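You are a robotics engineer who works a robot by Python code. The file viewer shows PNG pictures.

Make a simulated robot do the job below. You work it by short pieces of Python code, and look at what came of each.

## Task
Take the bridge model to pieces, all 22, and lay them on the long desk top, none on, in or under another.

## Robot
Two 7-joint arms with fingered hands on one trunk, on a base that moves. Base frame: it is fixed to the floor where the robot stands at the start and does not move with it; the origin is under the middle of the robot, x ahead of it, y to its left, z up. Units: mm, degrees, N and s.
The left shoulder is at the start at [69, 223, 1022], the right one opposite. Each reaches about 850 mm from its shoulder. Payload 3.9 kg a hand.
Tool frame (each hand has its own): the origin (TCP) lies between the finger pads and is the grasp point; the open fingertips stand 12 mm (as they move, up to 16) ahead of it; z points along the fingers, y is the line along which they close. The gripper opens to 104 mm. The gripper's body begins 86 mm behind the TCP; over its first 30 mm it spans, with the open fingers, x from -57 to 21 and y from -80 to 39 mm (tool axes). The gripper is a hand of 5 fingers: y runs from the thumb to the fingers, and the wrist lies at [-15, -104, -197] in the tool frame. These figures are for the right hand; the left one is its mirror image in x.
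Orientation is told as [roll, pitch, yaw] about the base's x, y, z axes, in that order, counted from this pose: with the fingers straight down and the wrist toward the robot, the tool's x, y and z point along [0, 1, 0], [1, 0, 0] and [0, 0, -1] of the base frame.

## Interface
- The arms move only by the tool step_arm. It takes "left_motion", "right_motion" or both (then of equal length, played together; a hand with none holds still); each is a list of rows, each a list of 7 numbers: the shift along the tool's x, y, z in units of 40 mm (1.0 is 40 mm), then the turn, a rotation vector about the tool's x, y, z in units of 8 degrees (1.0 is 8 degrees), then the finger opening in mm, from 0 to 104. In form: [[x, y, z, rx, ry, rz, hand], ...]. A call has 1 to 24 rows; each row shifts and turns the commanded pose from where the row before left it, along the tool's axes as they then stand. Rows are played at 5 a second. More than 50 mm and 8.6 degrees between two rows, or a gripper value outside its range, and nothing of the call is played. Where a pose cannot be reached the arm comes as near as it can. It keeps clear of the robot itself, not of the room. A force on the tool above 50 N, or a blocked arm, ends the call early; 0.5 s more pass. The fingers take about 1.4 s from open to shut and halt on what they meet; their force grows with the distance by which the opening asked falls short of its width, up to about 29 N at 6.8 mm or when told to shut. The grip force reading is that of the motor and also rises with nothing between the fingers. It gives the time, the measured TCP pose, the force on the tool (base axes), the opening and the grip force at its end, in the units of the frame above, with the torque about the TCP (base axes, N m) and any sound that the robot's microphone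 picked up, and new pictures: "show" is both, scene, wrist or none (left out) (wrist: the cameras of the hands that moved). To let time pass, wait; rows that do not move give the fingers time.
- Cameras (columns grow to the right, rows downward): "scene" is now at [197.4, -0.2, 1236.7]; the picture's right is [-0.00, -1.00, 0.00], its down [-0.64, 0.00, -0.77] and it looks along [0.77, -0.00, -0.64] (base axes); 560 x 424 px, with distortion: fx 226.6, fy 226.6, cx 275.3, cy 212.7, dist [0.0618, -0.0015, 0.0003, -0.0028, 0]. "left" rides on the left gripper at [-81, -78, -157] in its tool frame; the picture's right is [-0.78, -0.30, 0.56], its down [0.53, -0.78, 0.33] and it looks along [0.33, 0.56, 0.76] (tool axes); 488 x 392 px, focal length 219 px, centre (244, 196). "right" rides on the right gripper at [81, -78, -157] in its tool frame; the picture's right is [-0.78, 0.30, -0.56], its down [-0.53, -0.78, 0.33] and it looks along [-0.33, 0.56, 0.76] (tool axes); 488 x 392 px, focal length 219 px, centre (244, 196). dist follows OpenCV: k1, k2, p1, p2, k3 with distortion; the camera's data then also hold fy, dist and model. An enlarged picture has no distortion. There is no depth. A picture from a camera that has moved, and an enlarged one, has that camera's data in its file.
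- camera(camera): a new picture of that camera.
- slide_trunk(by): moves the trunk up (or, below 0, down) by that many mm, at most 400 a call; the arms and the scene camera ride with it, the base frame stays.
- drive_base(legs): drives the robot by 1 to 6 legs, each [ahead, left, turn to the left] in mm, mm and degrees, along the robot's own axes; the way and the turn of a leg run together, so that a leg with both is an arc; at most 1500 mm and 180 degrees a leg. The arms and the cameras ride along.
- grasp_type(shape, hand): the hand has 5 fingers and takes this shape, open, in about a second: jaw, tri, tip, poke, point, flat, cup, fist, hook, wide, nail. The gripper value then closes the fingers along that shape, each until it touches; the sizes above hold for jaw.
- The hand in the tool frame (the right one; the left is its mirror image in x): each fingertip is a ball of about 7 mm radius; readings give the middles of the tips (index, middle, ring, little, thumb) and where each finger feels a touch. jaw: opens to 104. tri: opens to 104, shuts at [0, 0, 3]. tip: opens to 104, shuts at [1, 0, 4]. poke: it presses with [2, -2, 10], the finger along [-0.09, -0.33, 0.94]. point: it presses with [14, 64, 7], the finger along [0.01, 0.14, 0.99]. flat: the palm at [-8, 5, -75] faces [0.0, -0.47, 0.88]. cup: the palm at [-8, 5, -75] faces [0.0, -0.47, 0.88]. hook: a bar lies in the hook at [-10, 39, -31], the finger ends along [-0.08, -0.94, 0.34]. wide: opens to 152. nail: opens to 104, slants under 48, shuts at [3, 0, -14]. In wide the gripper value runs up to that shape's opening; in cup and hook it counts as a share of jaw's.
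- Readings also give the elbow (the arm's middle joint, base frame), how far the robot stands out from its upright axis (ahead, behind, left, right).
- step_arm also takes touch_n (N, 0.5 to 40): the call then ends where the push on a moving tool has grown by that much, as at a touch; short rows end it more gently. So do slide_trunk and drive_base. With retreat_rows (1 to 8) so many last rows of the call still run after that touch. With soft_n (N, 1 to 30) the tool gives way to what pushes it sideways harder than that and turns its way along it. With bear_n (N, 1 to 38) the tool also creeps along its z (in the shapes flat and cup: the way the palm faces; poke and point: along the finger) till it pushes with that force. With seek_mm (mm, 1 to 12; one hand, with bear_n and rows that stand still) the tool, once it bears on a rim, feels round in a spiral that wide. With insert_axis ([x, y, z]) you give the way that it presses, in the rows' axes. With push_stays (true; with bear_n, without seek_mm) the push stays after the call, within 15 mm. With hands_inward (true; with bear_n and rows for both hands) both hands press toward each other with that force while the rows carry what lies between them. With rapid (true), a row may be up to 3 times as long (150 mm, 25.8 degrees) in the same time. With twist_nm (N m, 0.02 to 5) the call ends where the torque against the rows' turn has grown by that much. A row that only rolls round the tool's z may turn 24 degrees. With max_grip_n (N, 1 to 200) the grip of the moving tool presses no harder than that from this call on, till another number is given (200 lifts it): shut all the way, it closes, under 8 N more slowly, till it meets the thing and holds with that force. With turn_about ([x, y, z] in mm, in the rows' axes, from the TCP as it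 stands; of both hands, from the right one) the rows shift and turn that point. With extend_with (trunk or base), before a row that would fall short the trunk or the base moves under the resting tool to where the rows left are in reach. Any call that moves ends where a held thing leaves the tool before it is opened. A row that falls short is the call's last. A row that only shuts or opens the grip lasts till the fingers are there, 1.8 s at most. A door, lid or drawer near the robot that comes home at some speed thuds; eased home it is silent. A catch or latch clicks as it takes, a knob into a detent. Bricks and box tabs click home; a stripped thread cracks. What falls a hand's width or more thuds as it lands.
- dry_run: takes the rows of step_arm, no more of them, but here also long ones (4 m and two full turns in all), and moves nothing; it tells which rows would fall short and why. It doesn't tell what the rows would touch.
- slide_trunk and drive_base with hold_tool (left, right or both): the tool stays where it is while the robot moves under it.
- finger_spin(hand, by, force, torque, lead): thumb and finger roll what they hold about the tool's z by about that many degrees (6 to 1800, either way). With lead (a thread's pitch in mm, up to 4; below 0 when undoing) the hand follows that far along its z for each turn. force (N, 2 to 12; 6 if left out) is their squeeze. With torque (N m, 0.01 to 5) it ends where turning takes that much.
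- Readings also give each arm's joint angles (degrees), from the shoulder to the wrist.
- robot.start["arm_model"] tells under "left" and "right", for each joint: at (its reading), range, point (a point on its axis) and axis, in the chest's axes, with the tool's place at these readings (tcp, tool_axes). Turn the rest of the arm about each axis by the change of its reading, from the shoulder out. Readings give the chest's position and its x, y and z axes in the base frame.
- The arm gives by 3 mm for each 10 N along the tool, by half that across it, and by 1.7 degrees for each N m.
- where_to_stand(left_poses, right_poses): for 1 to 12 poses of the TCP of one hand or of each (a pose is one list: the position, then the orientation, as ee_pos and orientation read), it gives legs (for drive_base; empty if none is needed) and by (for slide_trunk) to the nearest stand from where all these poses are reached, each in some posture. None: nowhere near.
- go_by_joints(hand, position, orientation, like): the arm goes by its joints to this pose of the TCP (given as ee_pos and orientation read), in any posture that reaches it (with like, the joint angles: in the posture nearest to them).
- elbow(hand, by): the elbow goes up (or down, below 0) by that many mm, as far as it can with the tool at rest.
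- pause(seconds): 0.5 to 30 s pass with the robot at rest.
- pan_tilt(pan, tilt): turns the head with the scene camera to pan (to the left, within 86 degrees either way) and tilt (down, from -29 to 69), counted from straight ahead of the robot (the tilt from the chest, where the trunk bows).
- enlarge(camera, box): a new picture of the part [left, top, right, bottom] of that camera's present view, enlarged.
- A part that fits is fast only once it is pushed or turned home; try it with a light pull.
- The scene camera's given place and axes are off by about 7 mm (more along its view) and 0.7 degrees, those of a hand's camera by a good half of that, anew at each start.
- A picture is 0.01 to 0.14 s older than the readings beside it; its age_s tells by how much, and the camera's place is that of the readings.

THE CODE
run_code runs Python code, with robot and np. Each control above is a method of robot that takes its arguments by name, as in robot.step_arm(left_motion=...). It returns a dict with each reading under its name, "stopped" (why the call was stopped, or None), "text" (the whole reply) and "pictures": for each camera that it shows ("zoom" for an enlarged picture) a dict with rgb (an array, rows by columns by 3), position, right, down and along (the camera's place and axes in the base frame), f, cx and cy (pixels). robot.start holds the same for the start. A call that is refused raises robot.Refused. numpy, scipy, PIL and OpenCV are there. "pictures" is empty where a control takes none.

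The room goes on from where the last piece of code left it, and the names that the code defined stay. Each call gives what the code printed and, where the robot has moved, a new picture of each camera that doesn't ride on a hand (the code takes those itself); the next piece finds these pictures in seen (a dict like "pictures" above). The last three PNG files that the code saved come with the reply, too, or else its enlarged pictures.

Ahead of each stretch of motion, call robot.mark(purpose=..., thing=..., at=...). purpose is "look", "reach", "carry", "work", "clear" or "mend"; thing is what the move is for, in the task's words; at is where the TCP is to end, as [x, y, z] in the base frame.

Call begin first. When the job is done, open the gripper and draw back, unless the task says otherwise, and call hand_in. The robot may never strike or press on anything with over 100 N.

Request:
begin()

```text
The code runs in /workdir/runs/start0.
time: 0.0
left_ee_pos: [529.9, 254.5, 1092.9]
left_orientation: [0.0, 0.1, 0.0]
left_wrist_force: [1.1, -0.3, -0.5]
left_ft_torque: [0.01, -0.01, -0.01]
left_opening: 104.0
left_finger_force: 0.0
left_shape: jaw
left_fingertips: [[-5.9, 58.1, 3.0], [11.3, 59.1, 3.5], [28.5, 60.2, 0.5], [43.4, 57.0, -19.0], [0.3, -59.7, 1.9]]
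left_joint angles: [106.8, 42.3, -42.5, 97.2, 67.7, -115.3, 39.9]
left_elbow: [318.0, 434.7, 1057.5]
right_ee_pos: [467.8, -205.9, 1082.2]
right_orientation: [0.0, 0.1, 0.0]
right_wrist_force: [0.4, 0.2, 0.1]
right_ft_torque: [0.0, -0.03, 0.02]
right_opening: 103.7
right_finger_force: 0.0
right_shape: jaw
right_fingertips: [[6.3, 58.2, 3.3], [-11.1, 59.4, 4.2], [-28.4, 59.6, 0.1], [-42.9, 57.7, -18.5], [0.0, -58.7, 2.1]]
right_joint angles: [115.7, 46.3, -54.1, 111.1, -98.9, 112.7, -122.0]
right_elbow: [300.4, -450.2, 1088.8]
trunk travel left (down, up): [-150.0, 241.0]
robot x, y, heading: [-2.7, -4.1, 0.2]
stands out: [606.0, 432.0, 515.0, 526.0]
chest position: [33.2, -0.4, 1030.6]
chest axes: [[0.9781, 0.0, -0.208], [0.0, 1.0, -0.0001], [0.208, 0.0001, 0.9781]]
head pan, tilt: [-0.2, 27.4]
at 0 s; pictures: scene
```

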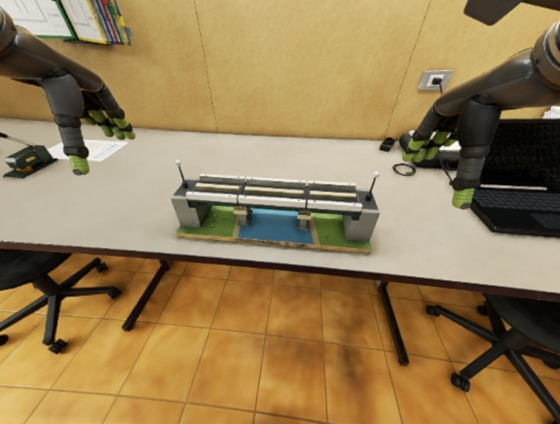

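```python
print(robot.start.keys())
print({k:v for k,v in robot.start.items() if k not in ('pictures','text')})
from PIL import Image
def save(p,name):
    Image.fromarray(np.asarray(p['rgb']).astype(np.uint8)).save(name)
r=robot.enlarge(camera='scene',box=[160,130,400,290])
print(r['text']); z=r['pictures']['zoom']; print({k:v for k,v in z.items() if k!='rgb'}, z['rgb'].shape)
save(z,'a.png')
r=robot.enlarge(camera='scene',box=[165,150,285,250]);save(r['pictures']['zoom'],'b.png')
r=robot.enlarge(camera='scene',box=[275,160,395,260]);save(r['pictures']['zoom'],'c.png')
```

```text
dict_keys(['stopped', 'text', 'time', 'left_ee_pos', 'left_orientation', 'left_wrist_force', 'left_ft_torque', 'left_opening', 'left_finger_force', 'left_shape', 'left_fingertips', 'left_joint angles', 'left_elbow', 'right_ee_pos', 'right_orientation', 'right_wrist_force', 'right_ft_torque', 'right_opening', 'right_finger_force', 'right_shape', 'right_fingertips', 'right_joint angles', 'right_elbow', 'trunk travel left (down, up)', 'robot x, y, heading', 'stands out', 'chest position', 'chest axes', 'head pan, tilt', 'pictures', 'arm_model'])
{'stopped': None, 'time': 0.0, 'left_ee_pos': [529.9, 254.5, 1092.9], 'left_orientation': [0.0, 0.1, 0.0], 'left_wrist_force': [1.1, -0.3, -0.5], 'left_ft_torque': [0.01, -0.01, -0.01], 'left_opening': 104.0, 'left_finger_force': 0.0, 'left_shape': 'jaw', 'left_fingertips': [[-5.9, 58.1, 3.0], [11.3, 59.1, 3.5], [28.5, 60.2, 0.5], [43.4, 57.0, -19.0], [0.3, -59.7, 1.9]], 'left_joint angles': [106.8, 42.3, -42.5, 97.2, 67.7, -115.3, 39.9], 'left_elbow': [318.0, 434.7, 1057.5], 'right_ee_pos': [467.8, -205.9, 1082.2], 'right_orientation': [0.0, 0.1, 0.0], 'right_wrist_force': [0.4, 0.2, 0.1], 'right_ft_torque': [0.0, -0.03, 0.02], 'right_opening': 103.7, 'right_finger_force':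 0.0, 'right_shape': 'jaw', 'right_fingertips': [[6.3, 58.2, 3.3], [-11.1, 59.4, 4.2], [-28.4, 59.6, 0.1], [-42.9, 57.7, -18.5], [0.0, -58.7, 2.1]], 'right_joint angles': [115.7, 46.3, -54.1, 111.1, -98.9, 112.7, -122.0], 'right_elbow': [300.4, -450.2, 1088.8], 'trunk travel left (down, up)': [-150.0, 241.0], 'robot x, y, heading': [-2.7, -4.1, 0.2], 'stands out': [606.0, 432.0, 515.0, 526.0], 'chest position': [33.2, -0.4, 1030.6], 'chest axes': [[0.9781, 0.0, -0.208], [0.0, 1.0, -0.0001], [0.208, 0.0001, 0.9781]], 'head pan, tilt': [-0.2, 27.4], 'arm_model': {'left': {'at': [106.76, 42.34, -42.51, 97.15, 67.69, -115.31, 39.86], 'range': [[-66.0, 170.0], [-23.0, 147.0], [-147.0, 147.0], [2.0, 144.0], [-164.0, 164.0], [-115.0, 115.0], [-172.0, 172.0]], 'point': [[37.6, 153.5, 0.3], [37.6, 223.0, 0.3], [107.1, 289.2, 21.4], [273.7, 433.6, 87.4], [301.0, 389.7, 171.6], [328.1, 270.5, 337.0], [369.6, 270.5, 300.9]], 'axis': [[0.0, -1.0, -0.0001], [-0.2905, -0.0001, 0.9569], [-0.7072, -0.6736, -0.2148], [0.6714, -0.5448, -0.5024], [-0.1316, 0.5795, -0.8043], [-0.4199, -0.7676, -0.4843], [-0.7556, -0.0001, 0.6551]], 'slides': [False, False, False, False, False, False, False], 'tcp': [471.5, 255.5, 165.9], 'tool_axes': [[0.0, 1.0, 0.0001], [0.9779, 0.0, 0.2092], [0.2092, 0.0001, -0.9779]]}, 'right': {'at': [115.75, 46.27, -54.07, 111.07, -98.88, 112.72, -121.97], 'range': [[-66.0, 170.0], [-23.0, 147.0], [-147.0, 147.0], [2.0, 144.0], [-164.0, 164.0], [-115.0, 115.0], [-172.0, 172.0]], 'point': [[37.6, -153.6, 0.3], [37.6, -223.1, 0.3], [98.7, -294.2, 29.9], [246.7, -448.7, 114.7], [263.0, -382.5, 186.3], [268.9, -221.7, 314.3], [310.5, -221.7, 278.2]], 'axis': [[0.0, -1.0, -0.0001], [0.4365, 0.0001, -0.8997], [0.6219, -0.7226, 0.3016], [-0.7349, -0.4057, 0.5434], [0.0287, 0.782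, 0.6226], [-0.5559, 0.5302, -0.6402], [0.7552, 0.0003, -0.6555]], 'slides': [False, False, False, False, False, False, False], 'tcp': [412.2, -206.6, 143.2], 'tool_axes': [[0.0003, 1.0, 0.0008], [0.978, -0.0005, 0.2087], [0.2087, 0.0007, -0.978]]}}}
2.37 times; it has an f, cx and cy of its own
{'position': array([ 1.9740e+02, -2.0000e-01,  1.2367e+03]), 'right': array([-2.6e-03, -1.0e+00,  6.0e-04]), 'down': array([-0.6353,  0.0012, -0.7723]), 'along': array([ 0.7723, -0.0024, -0.6353]), 'f': 537.5, 'cx': 268.1, 'cy': 216.3, 'age_s': 0.032} (420, 560, 3)
at 0 s; pictures: a.png, b.png, c.png
```

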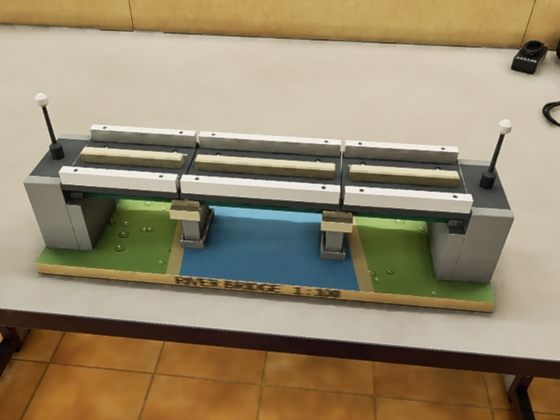

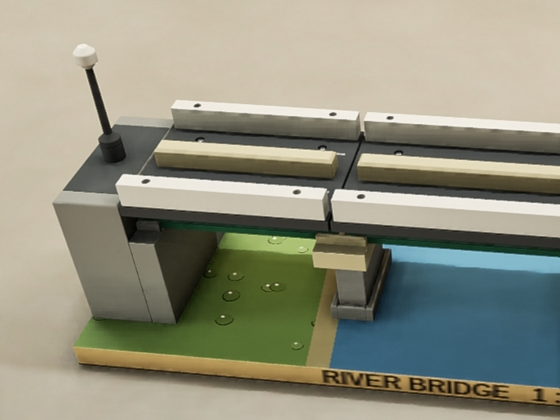

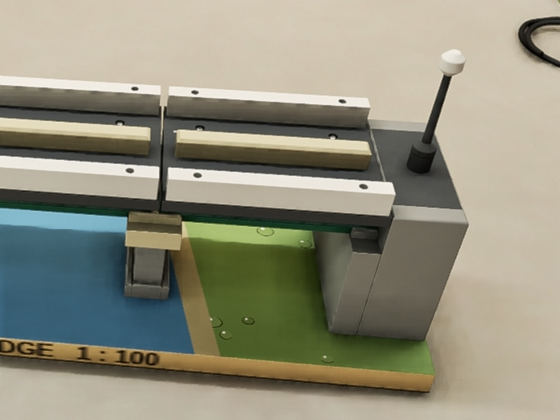

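```python
r=robot.enlarge(camera='scene',box=[165,175,245,235]);save(r['pictures']['zoom'],'a.png')
r=robot.enlarge(camera='scene',box=[225,175,320,245]);save(r['pictures']['zoom'],'b.png')
r=robot.enlarge(camera='scene',box=[300,180,385,245]);save(r['pictures']['zoom'],'c.png')
print(r['text'])
```

```text
6.48 times; it has an f, cx and cy of its own
at 0 s; pictures: a.png, b.png, c.png
```

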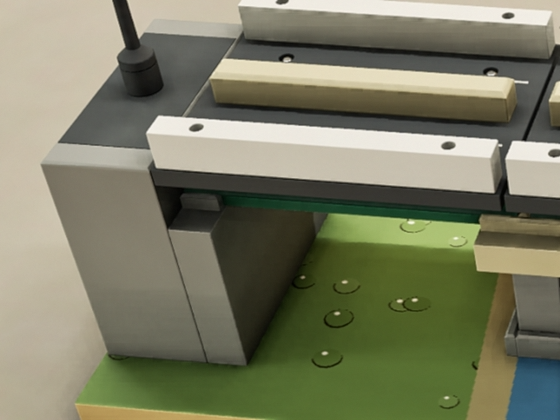

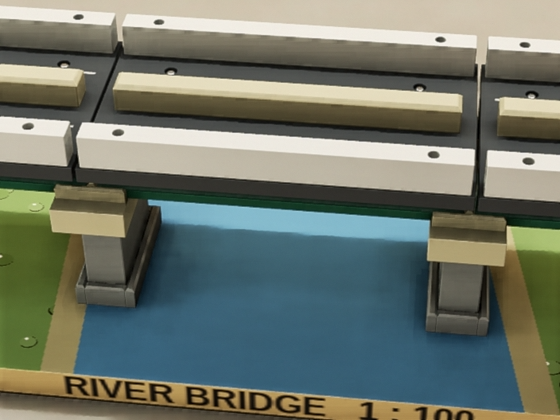

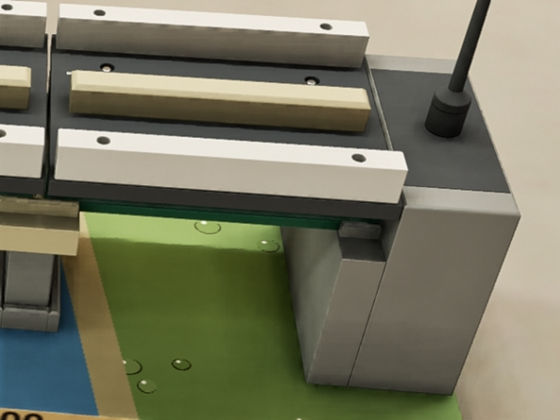

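```python
for c,n in (('left','a.png'),('right','b.png')):
    r=robot.camera(camera=c); p=r['pictures'][c]; save(p,n); print({k:v for k,v in p.items() if k!='rgb'})
r=robot.camera(camera='scene'); p=r['pictures']['scene']; print({k:v for k,v in p.items() if k!='rgb'})
Image.fromarray(p['rgb']).resize((1120,848),Image.LANCZOS).save('c.png')
```

```text
{'position': array([ 452.6,  174.5, 1249.4]), 'right': array([-0.2972, -0.7762, -0.5561]), 'down': array([-0.7767,  0.5353, -0.3321]), 'along': array([ 0.5554,  0.3333, -0.7618]), 'f': 218.7, 'cx': 244.0, 'cy': 196.0, 'age_s': 0.026}
{'position': array([ 389.5, -126.3, 1239.6]), 'right': array([ 0.2962, -0.7763,  0.5565]), 'down': array([-0.7781, -0.534 , -0.3308]), 'along': array([ 0.5539, -0.3349, -0.7622]), 'f': 218.7, 'cx': 244.0, 'cy': 196.0, 'age_s': 0.04}
{'position': array([ 1.9740e+02, -2.0000e-01,  1.2367e+03]), 'right': array([-2.6e-03, -1.0e+00,  6.0e-04]), 'down': array([-0.6353,  0.0012, -0.7723]), 'along': array([ 0.7723, -0.0024, -0.6353]), 'f': 226.6, 'cx': 275.3, 'cy': 212.7, 'fy': 226.6, 'dist': array([ 0.0618, -0.0015,  0.0003, -0.0028,  0.    ]), 'model': 'radial', 'age_s': 0.032}
at 0 s; pictures: a.png, b.png, c.png
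```

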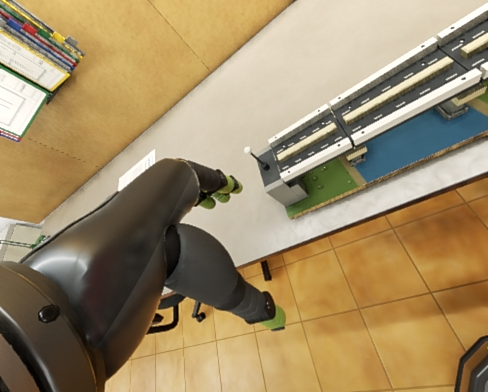

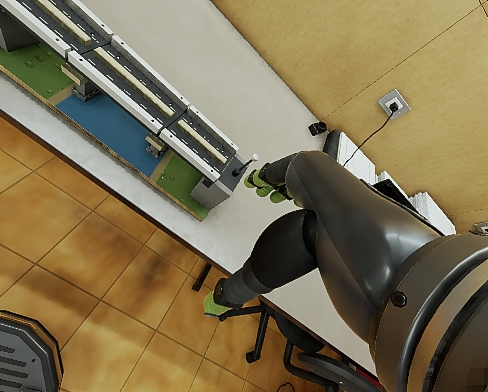

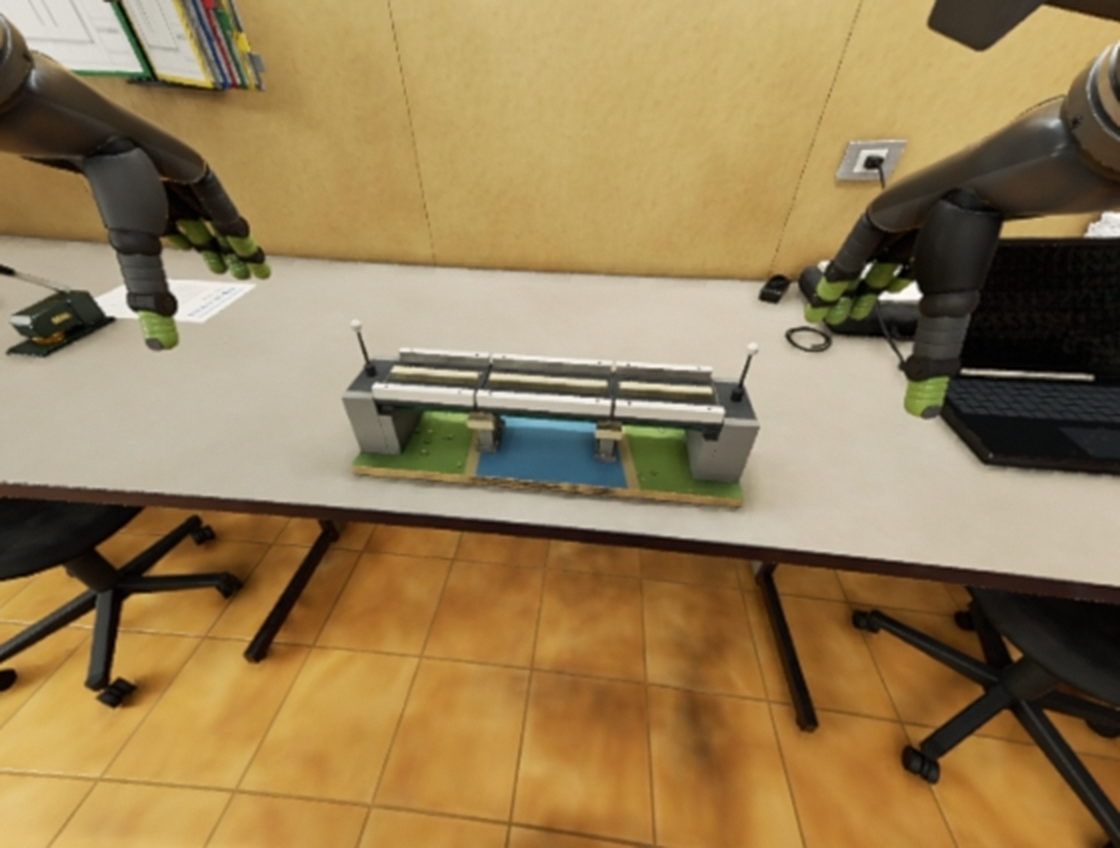

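```python
Z={}
def zoom(cam,box,name,up=1):
    r=robot.enlarge(camera=cam,box=box); p=r['pictures']['zoom']; Z[name]=p
    im=Image.fromarray(p['rgb'])
    if up!=1: im=im.resize((im.width*up,im.height*up),Image.LANCZOS)
    im.save(name+'.png'); return p
zoom('left',[235,90,385,220],'L1',2)
zoom('left',[340,10,488,150],'L2',2)
zoom('right',[130,90,280,225],'R1',2)
for k in Z: print(k,{a:b for a,b in Z[k].items() if a!='rgb'},Z[k]['rgb'].shape)
```

```text
L1 {'position': array([ 452.6,  174.5, 1249.4]), 'right': array([-0.2972, -0.7762, -0.5561]), 'down': array([-0.7767,  0.5353, -0.3321]), 'along': array([ 0.5554,  0.3333, -0.7618]), 'f': 659.4, 'cx': 45.0, 'cy': 319.6, 'age_s': 0.026} (392, 488, 3)
L2 {'position': array([ 452.6,  174.5, 1249.4]), 'right': array([-0.2972, -0.7762, -0.5561]), 'down': array([-0.7767,  0.5353, -0.3321]), 'along': array([ 0.5554,  0.3333, -0.7618]), 'f': 612.3, 'cx': -195.2, 'cy': 520.8, 'age_s': 0.026} (392, 488, 3)
R1 {'position': array([ 389.5, -126.3, 1239.6]), 'right': array([ 0.2962, -0.7763,  0.5565]), 'down': array([-0.7781, -0.534 , -0.3308]), 'along': array([ 0.5539, -0.3349, -0.7622]), 'f': 635.0, 'cx': 357.2, 'cy': 307.8, 'age_s': 0.04} (392, 488, 3)
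at 0 s; pictures: L1.png, L2.png, R1.png
```

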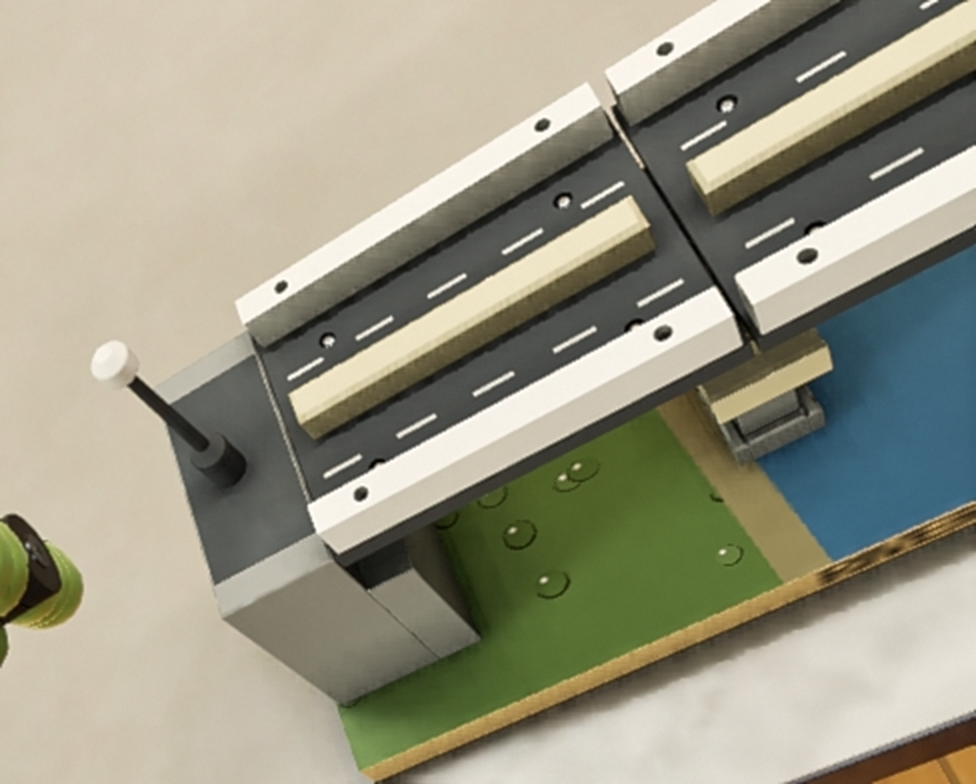

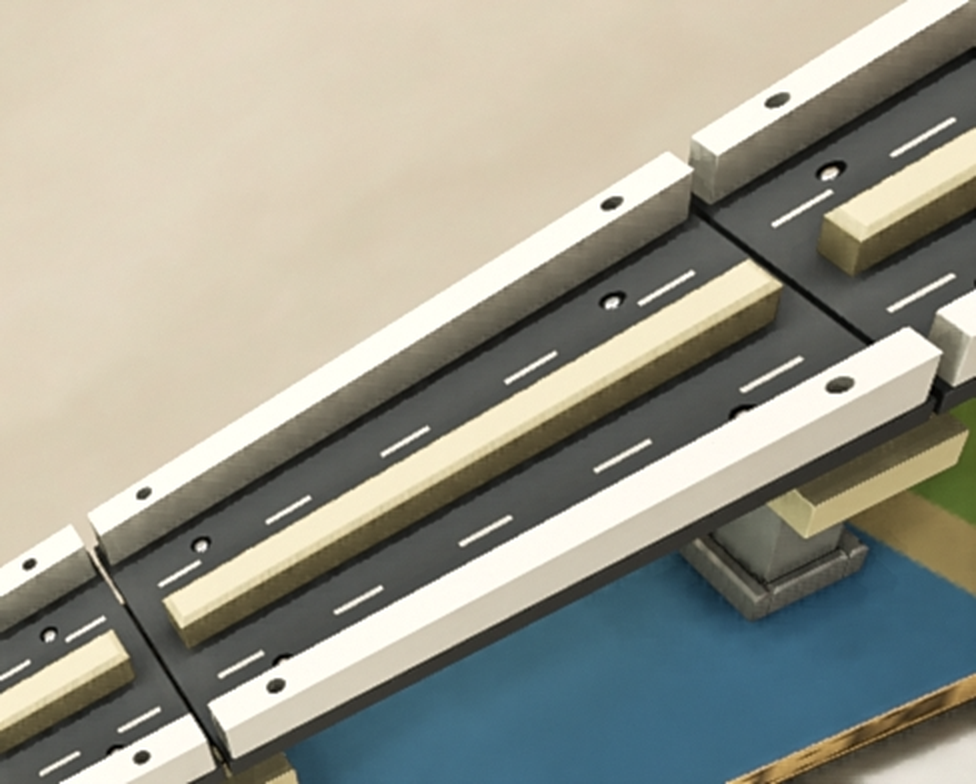

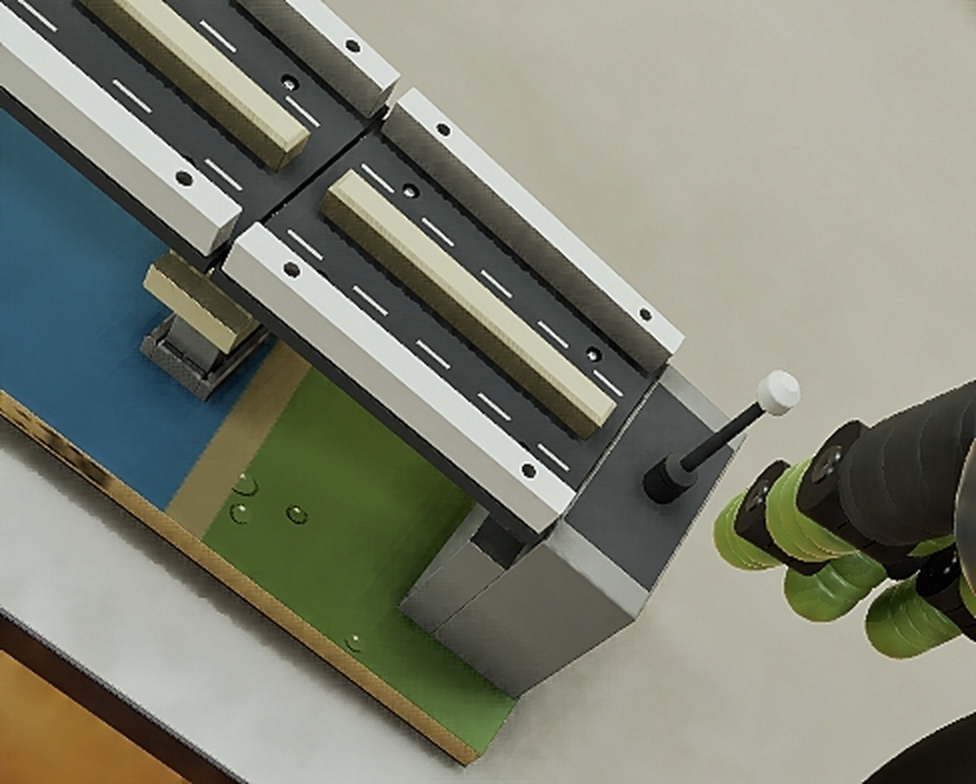

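```python
import cv2
from scipy.spatial.transform import Rotation as Rot
from scipy.optimize import least_squares
def ray(p,u,v):
    x=(u-p['cx'])/p['f']; y=(v-p['cy'])/p.get('fy',p['f'])
    if 'dist' in p:
        K=np.array([[p['f'],0,p['cx']],[0,p['fy'],p['cy']],[0,0,1]])
        x,y=cv2.undistortPoints(np.array([[[u,v]]],float),K,np.array(p['dist']))[0,0]
    d=x*np.array(p['right'])+y*np.array(p['down'])+np.array(p['along'])
    return np.array(p['position'],float),d/np.linalg.norm(d)
def proj(p,X):
    d=np.array(X,float)-p['position']
    c=np.array([d@p['right'],d@p['down'],d@p['along']])
    if 'dist' in p:
        K=np.array([[p['f'],0,p['cx']],[0,p['fy'],p['cy']],[0,0,1]])
        return cv2.projectPoints(c.reshape(1,3),np.zeros(3),np.zeros(3),K,np.array(p['dist']))[0][0,0]
    return np.array([p['cx']+p['f']*c[0]/c[2],p['cy']+p['f']*c[1]/c[2]])
def tri(rays):
    A=np.zeros((3,3));b=np.zeros(3)
    for o,d in rays:
        M=np.eye(3)-np.outer(d,d);A+=M;b+=M@o
    X=np.linalg.solve(A,b)
    return X,[round(float(np.linalg.norm(np.cross(X-o,d))),1) for o,d in rays]
def onz(p,u,v,z):
    o,d=ray(p,u,v); return o+d*(z-o[2])/d[2]
np.set_printoptions(precision=1,suppress=True,linewidth=160)
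zoom('scene',[165,150,285,250],'S1',2)
zoom('scene',[275,160,395,260],'S2',2)
zoom('right',[20,0,180,150],'R2',2)
```

```text
at 0 s; pictures: S1.png, S2.png, R2.png
```

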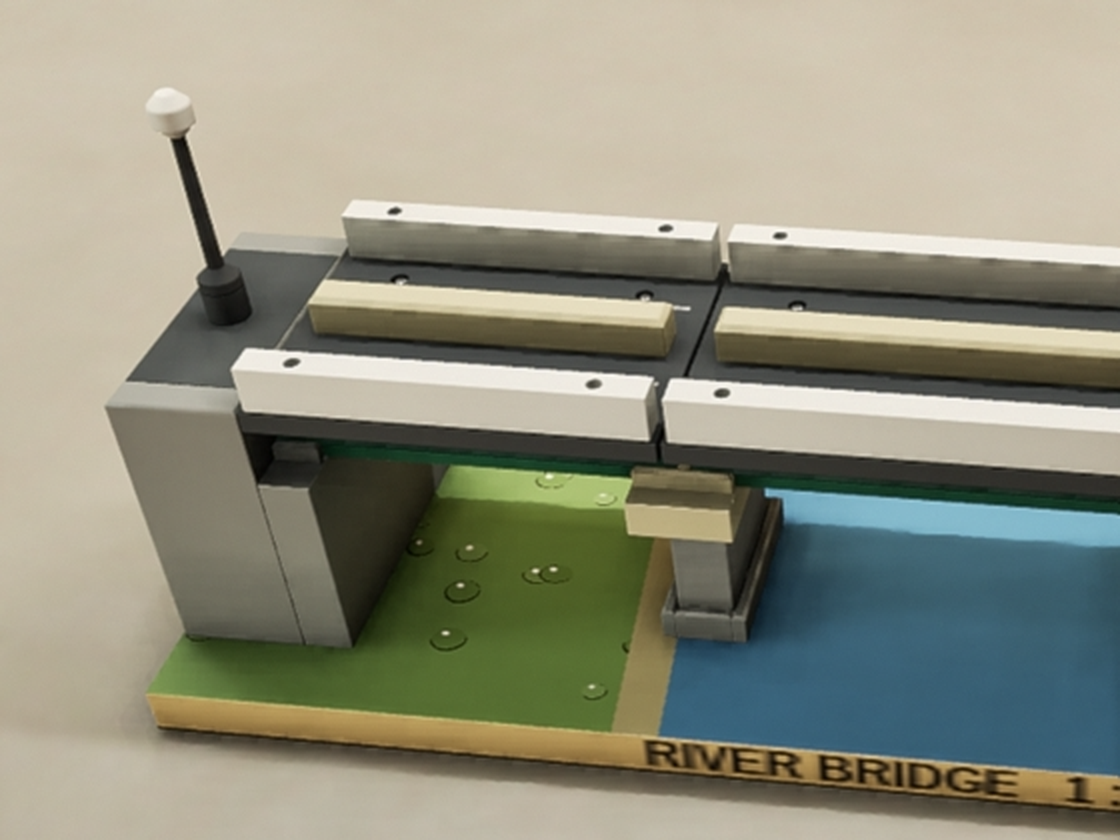

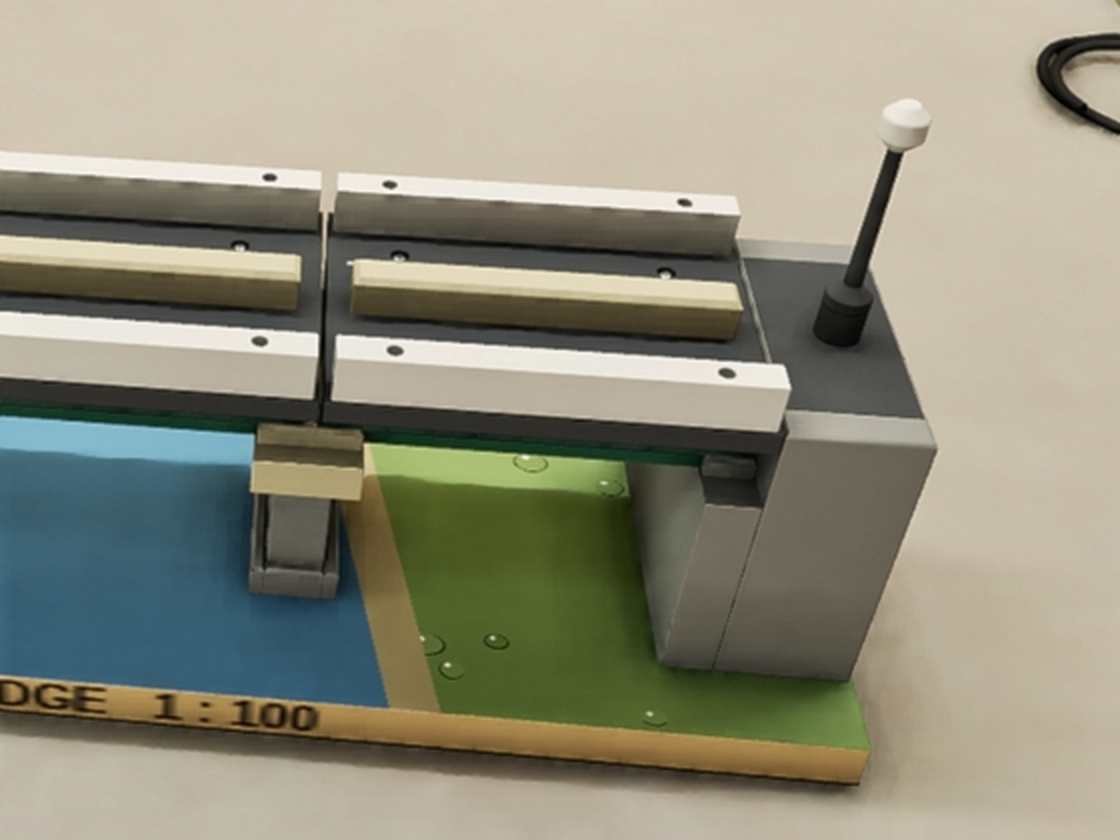

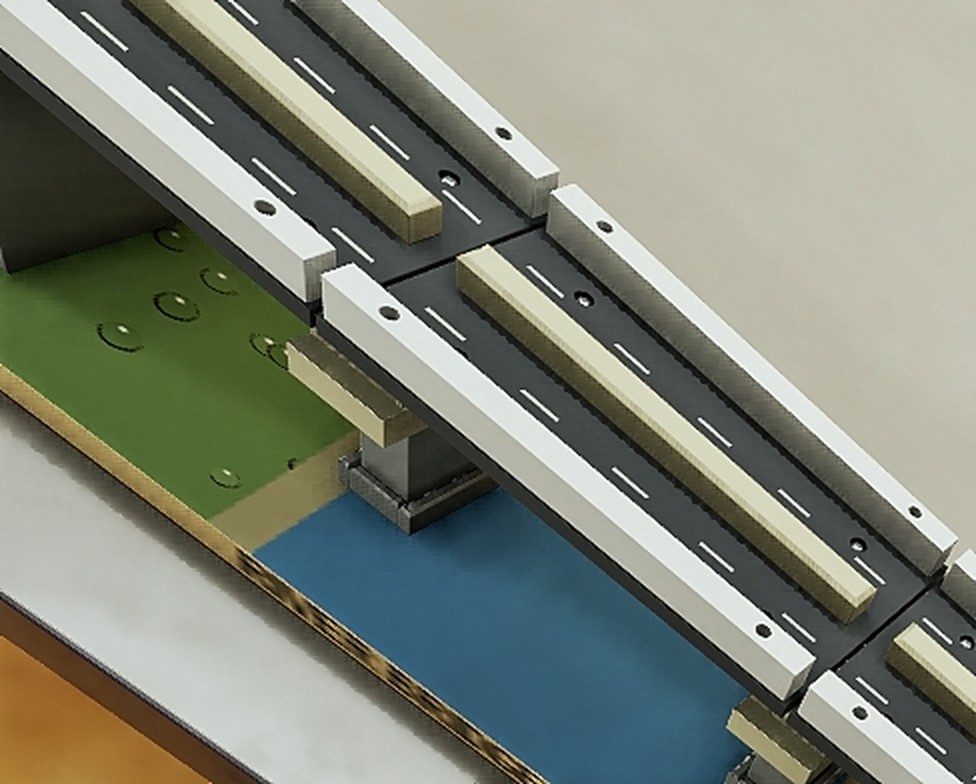

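```python
obs={'S1':dict(N1=(291,362),N2=(593,383),N3=(722,393),F1=(394,210),F2=(665,228),F3=(780,235),LL=(170,112),BLt=(146,692),BLb=(157,727),aLo=(107,406),aLb=(354,646),pL=(747,640),cL=(732,507),cL2=(626,505),mL=(668,356)),
'S2':dict(N4=(260,341),N5=(395,350),N6=(727,372),F4=(269,177),F5=(390,184),F6=(684,202),LR=(905,125),BRt=(869,750),BRb=(859,784),aRo=(936,447),aRb=(660,665),pR=(249,594),cR=(251,461)),
'L1':dict(N1=(361,493),N2=(662,332),N3=(807,256),F1=(280,287),F2=(542,125),F3=(665,48),LL=(115,364),BLt=(362,769),aLo=(222,617),aLb=(481,638),cL=(828,344),cL2=(708,404)),
'L2':dict(N2=(141,757),N3=(276,685),N4=(840,384),F2=(29,563),F3=(144,493),F4=(611,203),F5=(777,100),pR=(752,619),cR=(812,504)),
'R1':dict(N4=(184,178),N5=(292,269),N6=(529,470),F4=(352,46),F5=(443,129),F6=(645,314),LR=(779,392),BRt=(482,756),BRb=(466,767),aRo=(636,618),aRb=(399,606)),
'R2':dict(N2=(265,207),N3=(389,313),N4=(764,630),N5=(860,713),F2=(503,133),F3=(604,226),F4=(915,511),pL=(411,534),cL=(384,418),cL2=(288,343))}
def d2(uv): return ((uv[0]+.5)/2-.5,(uv[1]+.5)/2-.5)
names=sorted({n for o in obs.values() for n in o})
P0={}
for n in names:
    rs=[ray(Z[k],*d2(o[n])) for k,o in obs.items() if n in o]
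    if len({k[0] for k,o in obs.items() if n in o})>1:
        X,e=tri(rs);P0[n]=X;print(n,X,e)
def corr(p,c):
    # c: 3 translation (camera axes), 3 rotvec deg (camera axes)
    R=np.array([p['right'],p['down'],p['along']]).T
    R2=R@Rot.from_rotvec(np.radians(c[3:])).as_matrix()
    q=dict(p);q['position']=np.array(p['position'])+R@c[:3];q['right'],q['down'],q['along']=R2.T
    return q
nn=list(P0)
def res(x):
    C={'S':x[:6],'L':x[6:12],'R':x[12:18]};P=dict(zip(nn,x[18:].reshape(-1,3)))
    r=[]
    for k,o in obs.items():
        q=corr(Z[k],C[k[0]])
        for n,uv in o.items():
            if n in P: r+=list((proj(q,P[n])-d2(uv))/(0.5 if n[0] in 'NF' else 1.2))
    r+=list(C['S']/[4,4,6,.4,.4,.4])+list(C['L']/[2.5,2.5,3,.3,.3,.3])+list(C['R']/[2.5,2.5,3,.3,.3,.3])
    zs=np.array([P[n][2] for n in nn if n[0] in 'NF']); r+=list((zs-zs.mean())/0.2)
    return np.array(r)
s=least_squares(res,np.r_[np.zeros(18),np.concatenate([P0[n] for n in nn])])
print(s.cost,len(s.fun));print(np.round(s.x[:18].reshape(3,6),2).tolist())
P=dict(zip(nn,s.x[18:].reshape(-1,3)))
for n in nn: print(n,P[n])
CC={'scene':s.x[:6],'left':s.x[6:12],'right':s.x[12:18]}
```

```text
BLt [676.8 292.  766. ] [3.2, 3.2]
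BRb [ 599.4 -255.3  764.7] [0.8, 0.8]
BRt [ 600.6 -255.2  779.5] [0.6, 0.6]
F1 [803.8 210.7 884.7] [2.6, 2.6]
F2 [786.5 111.1 887.3] [3.4, 1.3, 1.0, 1.2]
F3 [780.3  69.8 888.1] [3.4, 1.1, 1.2, 1.2]
F4 [759.7 -69.7 890.7] [2.8, 1.6, 0.7, 0.6]
F5 [ 754.5 -110.6  891. ] [2.6, 1.7, 1.1]
F6 [ 733.8 -205.7  898.7] [0.8, 0.8]
LL [763.  262.4 945.1] [2.4, 2.4]
LR [ 684.1 -244.6  956.6] [1.5, 1.5]
N1 [707.2 222.  884.6] [2.9, 2.9]
N2 [691.6 122.9 887. ] [4.0, 1.6, 1.8, 0.8]
N3 [685.7  81.5 887.5] [4.0, 1.8, 1.5, 1.1]
N4 [665.7 -58.3 890.9] [3.1, 2.1, 0.8, 0.9]
N5 [655.5 -99.2 897.2] [1.7, 0.9, 0.8]
N6 [ 643.5 -195.2  897.4] [1.3, 1.3]
aLb [699.4 225.1 766. ] [3.8, 3.8]
aLo [709.6 288.5 865.6] [3.4, 3.4]
aRb [ 637.7 -197.6  780. ] [1.1, 1.1]
aRo [ 630.2 -257.1  879.5] [1.2, 1.2]
cL [683.2  81.8 843.6] [4.1, 3.1, 1.2]
cL2 [690.2 118.1 839.1] [4.1, 2.9, 1.3]
cR [666.5 -60.5 841.5] [1.9, 1.9]
pL [691.4  79.  779.3] [0.6, 0.6]
pR [679.5 -65.  769.2] [2.5, 2.5]
11.189793609524406 166
[[-6.46, -2.54, -2.73, -0.33, 0.09, 0.15], [1.02, -1.93, 1.97, -0.17, -0.0, -0.2], [0.18, 2.38, -1.12, 0.33, -0.05, 0.07]]
BLt [672.9 292.6 770.9]
BRb [ 605.3 -256.8  753.6]
BRt [ 606.4 -256.5  769. ]
F1 [796.8 211.7 889.7]
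F2 [784.2 112.8 889.7]
F3 [778.9  71.9 889.8]
F4 [761.5 -67.6 889.7]
F5 [ 756.4 -108.5  889.7]
F6 [ 744.5 -206.6  889.7]
LL [754.7 261.8 950.9]
LR [ 692.2 -246.2  950.1]
N1 [702.1 222.9 889.7]
N2 [689.8 124.4 889.7]
N3 [684.5  83.4 889.7]
N4 [667.1 -56.3 889.7]
N5 [662.2 -97.1 889.7]
N6 [ 650.3 -195.4  889.7]
aLb [695.7 226.4 770.5]
aLo [704.4 288.3 870.8]
aRb [ 644.5 -197.7  769.2]
aRo [ 635.9 -258.4  872.1]
cL [682.8  84.3 844.6]
cL2 [689.2 120.5 840.6]
cR [665.7 -57.  843.2]
pL [698.4  85.7 770.4]
pR [679.1 -61.7 770.2]
at 0 s; pictures: none, as the robot has not moved
```

```python
H=np.array([P[n] for n in nn if n[0] in 'NF']); C0=H.mean(0)
du=(P['N1']-P['N6']+P['F1']-P['F6']); du[2]=0; du/=np.linalg.norm(du)
dv=np.array([du[1],-du[0],0]); YAW=-np.degrees(np.arctan2(du[0],du[1])); C0[2]=0
print(C0,YAW)
def toB(X): X=np.array(X)-C0; return np.array([X@du,X@dv,X[2]])
def frB(u,v,z): return C0+u*du+v*dv+np.array([0,0,z])
for n in nn: print(n,toB(P[n]))
def cz(k): return corr(Z[k],CC[{'S':'scene','L':'left','R':'right'}[k[0]]])
def T2(**kw):
    X,e=tri([ray(cz(k),*d2(uv)) for k,uv in kw.items()]); return toB(X),e
print('N mid parapet right end near top',T2(L2=(942,354),S2=(318,352),R1=(222,228),R2=(793,679)))
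print('N mid parapet right end far top',T2(L2=(910,328),S2=(319,333),R1=(242,208),R2=(816,658)))
print('N mid parapet right end near bot',T2(L2=(934,392),S2=(315,399),R1=(208,257),R2=(783,702)))
print('median right span left near bot',T2(L2=(855,276),S2=(353,314),R1=(321,212),R2=(888,661)))
print('median right span left near top',T2(L2=(858,240),S2=(353,278),R1=(328,191),R2=(893,641)))
print('deck hole',T2(L2=(611,300),S2=(240,246),R1=(290,83),R2=(858,544)))
print('lamp base R',T2(S2=(848,289),R1=(679,470)))
def ortho(p,z,x0,x1,y0,y1,s=1.0):
    xs=np.arange(x1,x0,-s);ys=np.arange(y1,y0,-s)
    X,Y=np.meshgrid(xs,ys,indexing='ij');W=np.stack([X,Y,np.full_like(X,z,dtype=float)],-1).reshape(-1,3)-p['position']
    c=np.stack([W@p['right'],W@p['down'],W@p['along']],-1)
    x=c[:,0]/c[:,2];y=c[:,1]/c[:,2]
    if 'dist' in p:
        k1,k2,p1,p2,k3=p['dist'];r2=x*x+y*y;f=1+k1*r2+k2*r2*r2
        x,y=x*f+2*p1*x*y+p2*(r2+2*x*x),y*f+p1*(r2+2*y*y)+2*p2*x*y
    u=(p['cx']+p['f']*x).reshape(X.shape).astype(np.float32);v=(p['cy']+p['f']*y).reshape(X.shape).astype(np.float32)
    u[c[:,2].reshape(X.shape)<=0]=-1
    im=cv2.remap(p['rgb'],u,v,cv2.INTER_CUBIC)
    for xx in range(int(np.ceil(x0/100))*100,int(x1),100):
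        r=int((x1-xx)/s);cv2.line(im,(0,r),(im.shape[1],r),(255,0,0),1);cv2.putText(im,str(xx),(2,r-2),0,.45,(255,0,0),1)
    for yy in range(int(np.ceil(y0/100))*100,int(y1),100):
        r=int((y1-yy)/s);cv2.line(im,(r,0),(r,im.shape[0]),(255,0,0),1);cv2.putText(im,str(yy),(r+2,12),0,.45,(255,0,0),1)
    return im
sc=corr(robot.camera(camera='scene')['pictures']['scene'],CC['scene'])
Image.fromarray(ortho(sc,754,400,1500,-1000,1100,1.6)).save('a.png')
Image.fromarray(ortho(sc,0,100,1500,-1000,1100,1.6)).save('b.png')
```

```text
[723.2   8.    0. ] -7.088786831870895
BLt [276.3 -85.  770.9]
BRb [-277.3  -84.3  753.6]
BRt [-276.9  -83.2  769. ]
F1 [211.3  47.9 889.7]
F2 [111.6  47.6 889.7]
F3 [ 70.3  47.4 889.8]
F4 [-70.3  47.3 889.7]
F5 [-111.5   47.3  889.7]
F6 [-210.3   47.6  889.7]
LL [255.8  -0.1 950.9]
LR [-256.1    0.6  950.1]
N1 [210.7 -47.5 889.7]
N2 [111.5 -47.5 889.7]
N3 [ 70.1 -47.7 889.7]
N4 [-70.7 -47.7 889.7]
N5 [-111.8  -47.6  889.7]
N6 [-210.8  -47.2  889.7]
aLb [213.4 -54.2 770.5]
aLo [275.9 -53.2 870.8]
aRb [-213.8  -52.7  769.2]
aRo [-275.1  -53.7  872.1]
cL [ 70.8 -49.5 844.6]
cL2 [107.4 -47.6 840.6]
cR [-71.5 -49.  843.2]
pL [ 74.1 -34.2 770.4]
pR [-74.6 -35.1 770.2]
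N mid parapet right end near top (array([-88.5, -54. , 890. ]), [0.7, 1.3, 0.7, 1.4])
N mid parapet right end far top (array([-88.4, -42.4, 890.2]), [0.6, 0.3, 0.3, 0.3])
N mid parapet right end near bot (array([-89.1, -54.7, 874.9]), [0.9, 0.7, 0.2, 0.5])
median right span left near bot (array([-101.2,   -6.4,  872.3]), [0.5, 0.5, 0.1, 0.5])
median right span left near top (array([-99.7,  -7.2, 885.5]), [0.5, 1.6, 1.2, 0.7])
deck hole (array([-61.9,  29.8, 872.3]), [0.1, 0.1, 0.2, 0.3])
lamp base R (array([-253.5,   -5. ,  893.9]), [0.6, 0.6])
at 0 s; pictures: a.png, b.png
```

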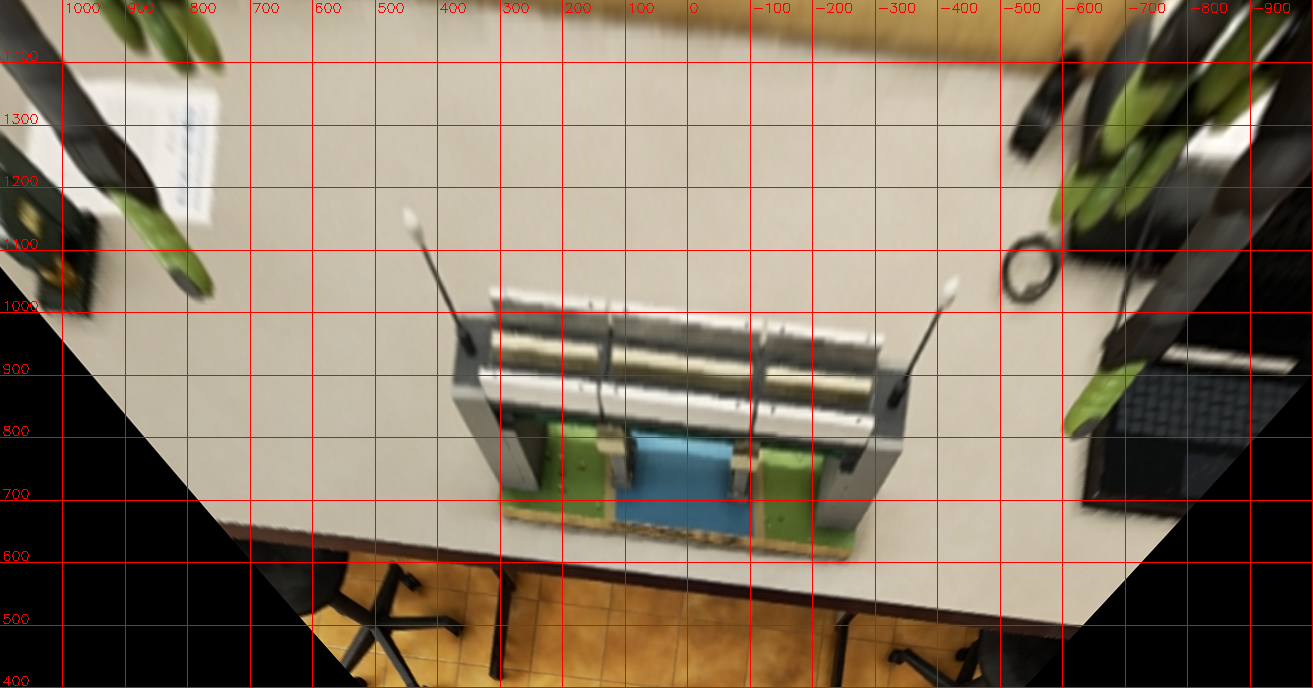

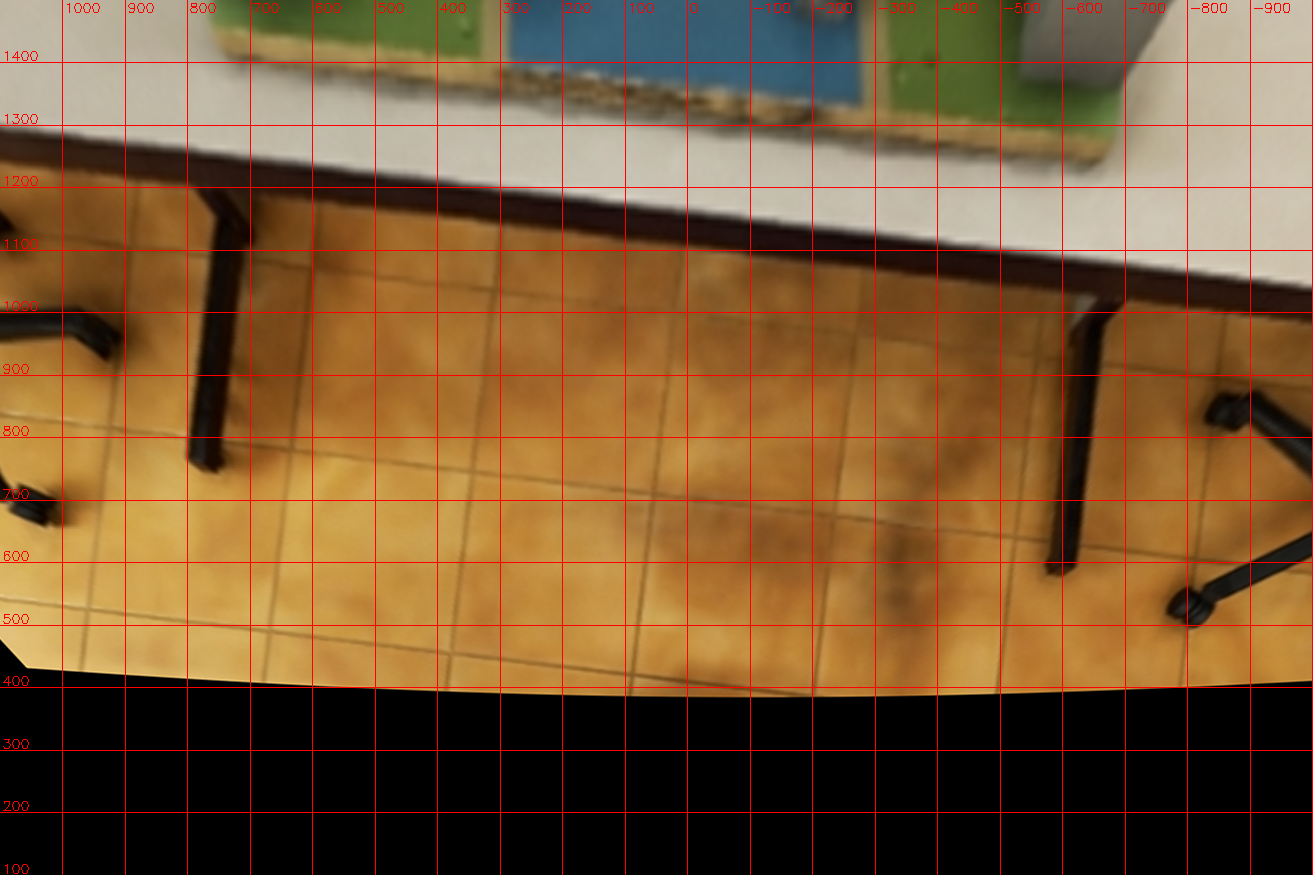

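```python
R0=np.array([[0,1,0],[1,0,0],[0,0,-1.]]).T
def o2R(o): return Rot.from_euler('xyz',o,degrees=True).as_matrix()@R0
def R2o(R): return Rot.from_matrix(R@R0.T).as_euler('xyz',degrees=True)
def pose(u,v,z,o=(0,0,0)): return list(frB(u,v,z))+[o[0],o[1],o[2]+YAW]
Lp=[pose(256,0,930),pose(160,48,885),pose(160,-48,960),pose(0,48,960),pose(90,0,810),pose(390,-100,765),pose(390,190,765),pose(570,-80,765),pose(570,60,765),pose(160,200,765)]
Rp=[pose(-256,0,930),pose(-160,48,885),pose(-160,-48,960),pose(0,48,960),pose(-90,0,810),pose(-390,-100,765),pose(-390,190,765),pose(-540,-80,765),pose(-540,60,765),pose(-160,200,765)]
r=robot.where_to_stand(left_poses=Lp,right_poses=Rp);print(r['text'])
AM=robot.start['arm_model']
def fk(h,q):
    m=AM[h];Rr=np.eye(3);t=np.zeros(3);pts=[]
    for i in range(7):
        a=np.array(m['axis'][i]);p=np.array(m['point'][i]);Ri=Rot.from_rotvec(a/np.linalg.norm(a)*np.radians(q[i]-m['at'][i])).as_matrix()
        pts.append(Rr@p+t)
        t=Rr@(p-Ri@p)+t;Rr=Rr@Ri
    return Rr@np.array(m['tcp'])+t,Rr@np.array(m['tool_axes']).T,pts
def ik(h,pos,R,chest,CA,q0):
    pc=CA.T@(pos-chest);Rc=CA.T@R;rg=np.array(AM[h]['range'])
    def f(q):
        p,Rr,_=fk(h,q);return np.r_[p-pc,Rot.from_matrix(Rc@Rr.T).as_rotvec()*300,(q-q0)*0.01]
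    s=least_squares(f,np.clip(q0,rg[:,0]+1.1,rg[:,1]-1.1),bounds=(rg[:,0]+1,rg[:,1]-1))
    return s.x,np.linalg.norm(s.fun[:6])
CA0=np.array(robot.start['chest axes']).T; ch0=np.array(robot.start['chest position'])
for dist in (560,500,450):
    Rz=Rot.from_euler('z',YAW,degrees=True).as_matrix()
    b=frB(0,-dist,0);ch=b+Rz@np.array([36,0,1030.6]);CA=Rz@CA0
    print(dist,b)
    for h,Ps in (('left',Lp),('right',Rp)):
        for p in Ps:
            q,e=ik(h,np.array(p[:3]),o2R(p[3:]),ch,CA,np.array(AM[h]['at']));print(' ',h,toB(p[:3]),q.round(0),round(e,1))
```

```text
legs: [[225.0, 75.0, 0.0]]
by: -100.0
560 [167.5  77.1   0. ]
  left [256.   0. 930.] [ 84.  51. -47. 109.  59. -96.  44.] 0.0
  left [160.  48. 885.] [ 85.  35. -55. 100.  48. -94.  50.] 0.0
  left [160. -48. 960.] [  91.   38.  -49.  117.   59. -110.   60.] 0.0
  left [ -0.  48. 960.] [  99.   10.  -61.   84.   48. -102.   58.] 0.0
  left [ 90.   0. 810.] [ 77.  29. -62. 109.  39. -95.  63.] 0.0
  left [ 390. -100.  765.] [ 74.  89. -74. 122.  58. -50.  44.] 0.0
  left [390. 190. 765.] [ 83.  33. -51.  41.  58. -59.   1.] 0.0
  left [570. -80. 765.] [ 78.  92. -78.  90.  94. -41.  -4.] 0.0
  left [570.  60. 765.] [ 67.  60. -39.  56.  74. -61. -15.] 0.0
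  left [160. 200. 765.] [ 85.  16. -61.  50.  44. -64.  31.] 0.0
  right [-256.   -0.  930.] [  96.   56.  -63.  109. -115.   88. -132.] 0.0
  right [-160.   48.  885.] [  95.   39.  -69.  100. -124.   86. -124.] 0.0
  right [-160.  -48.  960.] [ 102.   44.  -63.  117. -114.  101. -115.] 0.0
  right [ -0.  48. 960.] [ 107.   13.  -72.   84. -122.   95. -116.] 0.0
  right [-90.  -0. 810.] [  88.   33.  -76.  109. -134.   88. -109.] 0.0
  right [-390. -100.  765.] [  84.   89.  -85.  122. -122.   50. -136.] 0.0
  right [-390.  190.  765.] [  99.   38.  -98.   44.  -90.   44. -171.] 5.3
  right [-540.  -80.  765.] [  15.   98.  -22.   97.  -90.   33. -171.] 6.7
  right [-540.   60.  765.] [ 109.   68. -113.   72.  -90.   38. -171.] 24.5
  right [-160.  200.  765.] [  90.   19.  -75.   50. -126.   60. -145.] 0.0
500 [227.   69.7   0. ]
  left [256.   0. 930.] [ 82.  57. -44. 122.  64. -99.  50.] 0.0
  left [160.  48. 885.] [  82.   39.  -54.  114.   50. -100.   57.] 0.0
  left [160. -48. 960.] [  93.   42.  -49.  129.   67. -114.   70.] 0.0
  left [ -0.  48. 960.] [  97.   12.  -60.   98.   50. -110.   67.] 0.0
  left [ 90.   0. 810.] [  75.   32.  -62.  121.   38. -102.   70.] 0.0
  left [ 390. -100.  765.] [ 81. 100. -85. 132.  55. -47.  47.] 0.0
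  left [390. 190. 765.] [ 74.  46. -50.  67.  57. -63.  13.] 0.0
  left [570. -80. 765.] [ 91. 102. -92.  99.  94. -40.  -5.] 0.0
  left [570.  60. 765.] [ 62.  75. -49.  73.  85. -52.  -7.] 0.0
  left [160. 200. 765.] [ 79.  26. -61.  74.  41. -72.  41.] 0.0
  right [-256.   -0.  930.] [  96.   62.  -61.  122. -111.   91. -126.] 0.0
  right [-160.   48.  885.] [  93.   44.  -68.  114. -123.   91. -117.] 0.0
  right [-160.  -48.  960.] [ 102.   47.  -60.  129. -109.  106. -107.] 0.0
  right [ -0.  48. 960.] [ 106.   16.  -71.   98. -120.  101. -107.] 0.0
  right [-90.  -0. 810.] [  86.   36.  -76.  121. -135.   95. -102.] 0.0
  right [-390. -100.  765.] [  89.  100.  -93.  132. -124.   48. -135.] 0.0
  right [-390.  190.  765.] [  82.   50.  -67.   67. -115.   57. -163.] 0.0
  right [-540.  -80.  765.] [  46.  106.  -58.  107.  -90.   28. -171.] 7.5
  right [-540.   60.  765.] [ 123.   77. -127.   83.  -90.   37. -171.] 13.3
  right [-160.  200.  765.] [  87.   29.  -75.   74. -131.   67. -133.] 0.0
450 [276.6  63.5   0. ]
  left [256.   0. 930.] [  82.   63.  -42.  132.   69. -100.   56.] 0.0
  left [160.  48. 885.] [  81.   42.  -52.  124.   52. -104.   63.] 0.0
  left [160. -48. 960.] [  99.   45.  -52.  138.   76. -114.   80.] 0.0
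  left [ -0.  48. 960.] [  99.   14.  -62.  108.   55. -114.   76.] 0.0
  left [ 90.   0. 810.] [  73.   33.  -63.  131.   38. -108.   76.] 0.0
  left [ 390. -100.  765.] [ 88. 109. -94. 139.  54. -45.  45.] 0.0
  left [390. 190. 765.] [ 68.  55. -50.  82.  58. -64.  21.] 0.0
  left [570. -80. 765.] [ 102.  111. -101.  105.   92.  -43.   -8.] 0.0
  left [570.  60. 765.] [ 71.  87. -69.  84.  92. -44.  -4.] 0.0
  left [160. 200. 765.] [ 75.  32. -60.  89.  39. -78.  48.] 0.0
  right [-256.   -0.  930.] [  96.   68.  -60.  132. -108.   92. -121.] 0.0
  right [-160.   48.  885.] [  93.   47.  -67.  124. -122.   96. -111.] 0.0
  right [-160.  -48.  960.] [ 104.   48.  -58.  138. -103.  109.  -99.] 0.0
  right [ -0.  48. 960.] [ 107.   17.  -70.  108. -118.  107.  -99.] 0.0
  right [-90.  -0. 810.] [  85.   37.  -76.  131. -135.  100.  -95.] 0.0
  right [-390. -100.  765.] [  94.  109.  -99.  139. -126.   47. -137.] 0.0
  right [-390.  190.  765.] [  80.   59.  -68.   82. -116.   57. -155.] 0.0
  right [-540.  -80.  765.] [  50.  114.  -68.  114.  -90.   21. -171.] 11.4
  right [-540.   60.  765.] [ 144.   86. -146.   92.  -94.   39. -171.] 8.5
  right [-160.  200.  765.] [  84.   35.  -75.   89. -134.   71. -125.] 0.0
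at 0 s; pictures: scene
```

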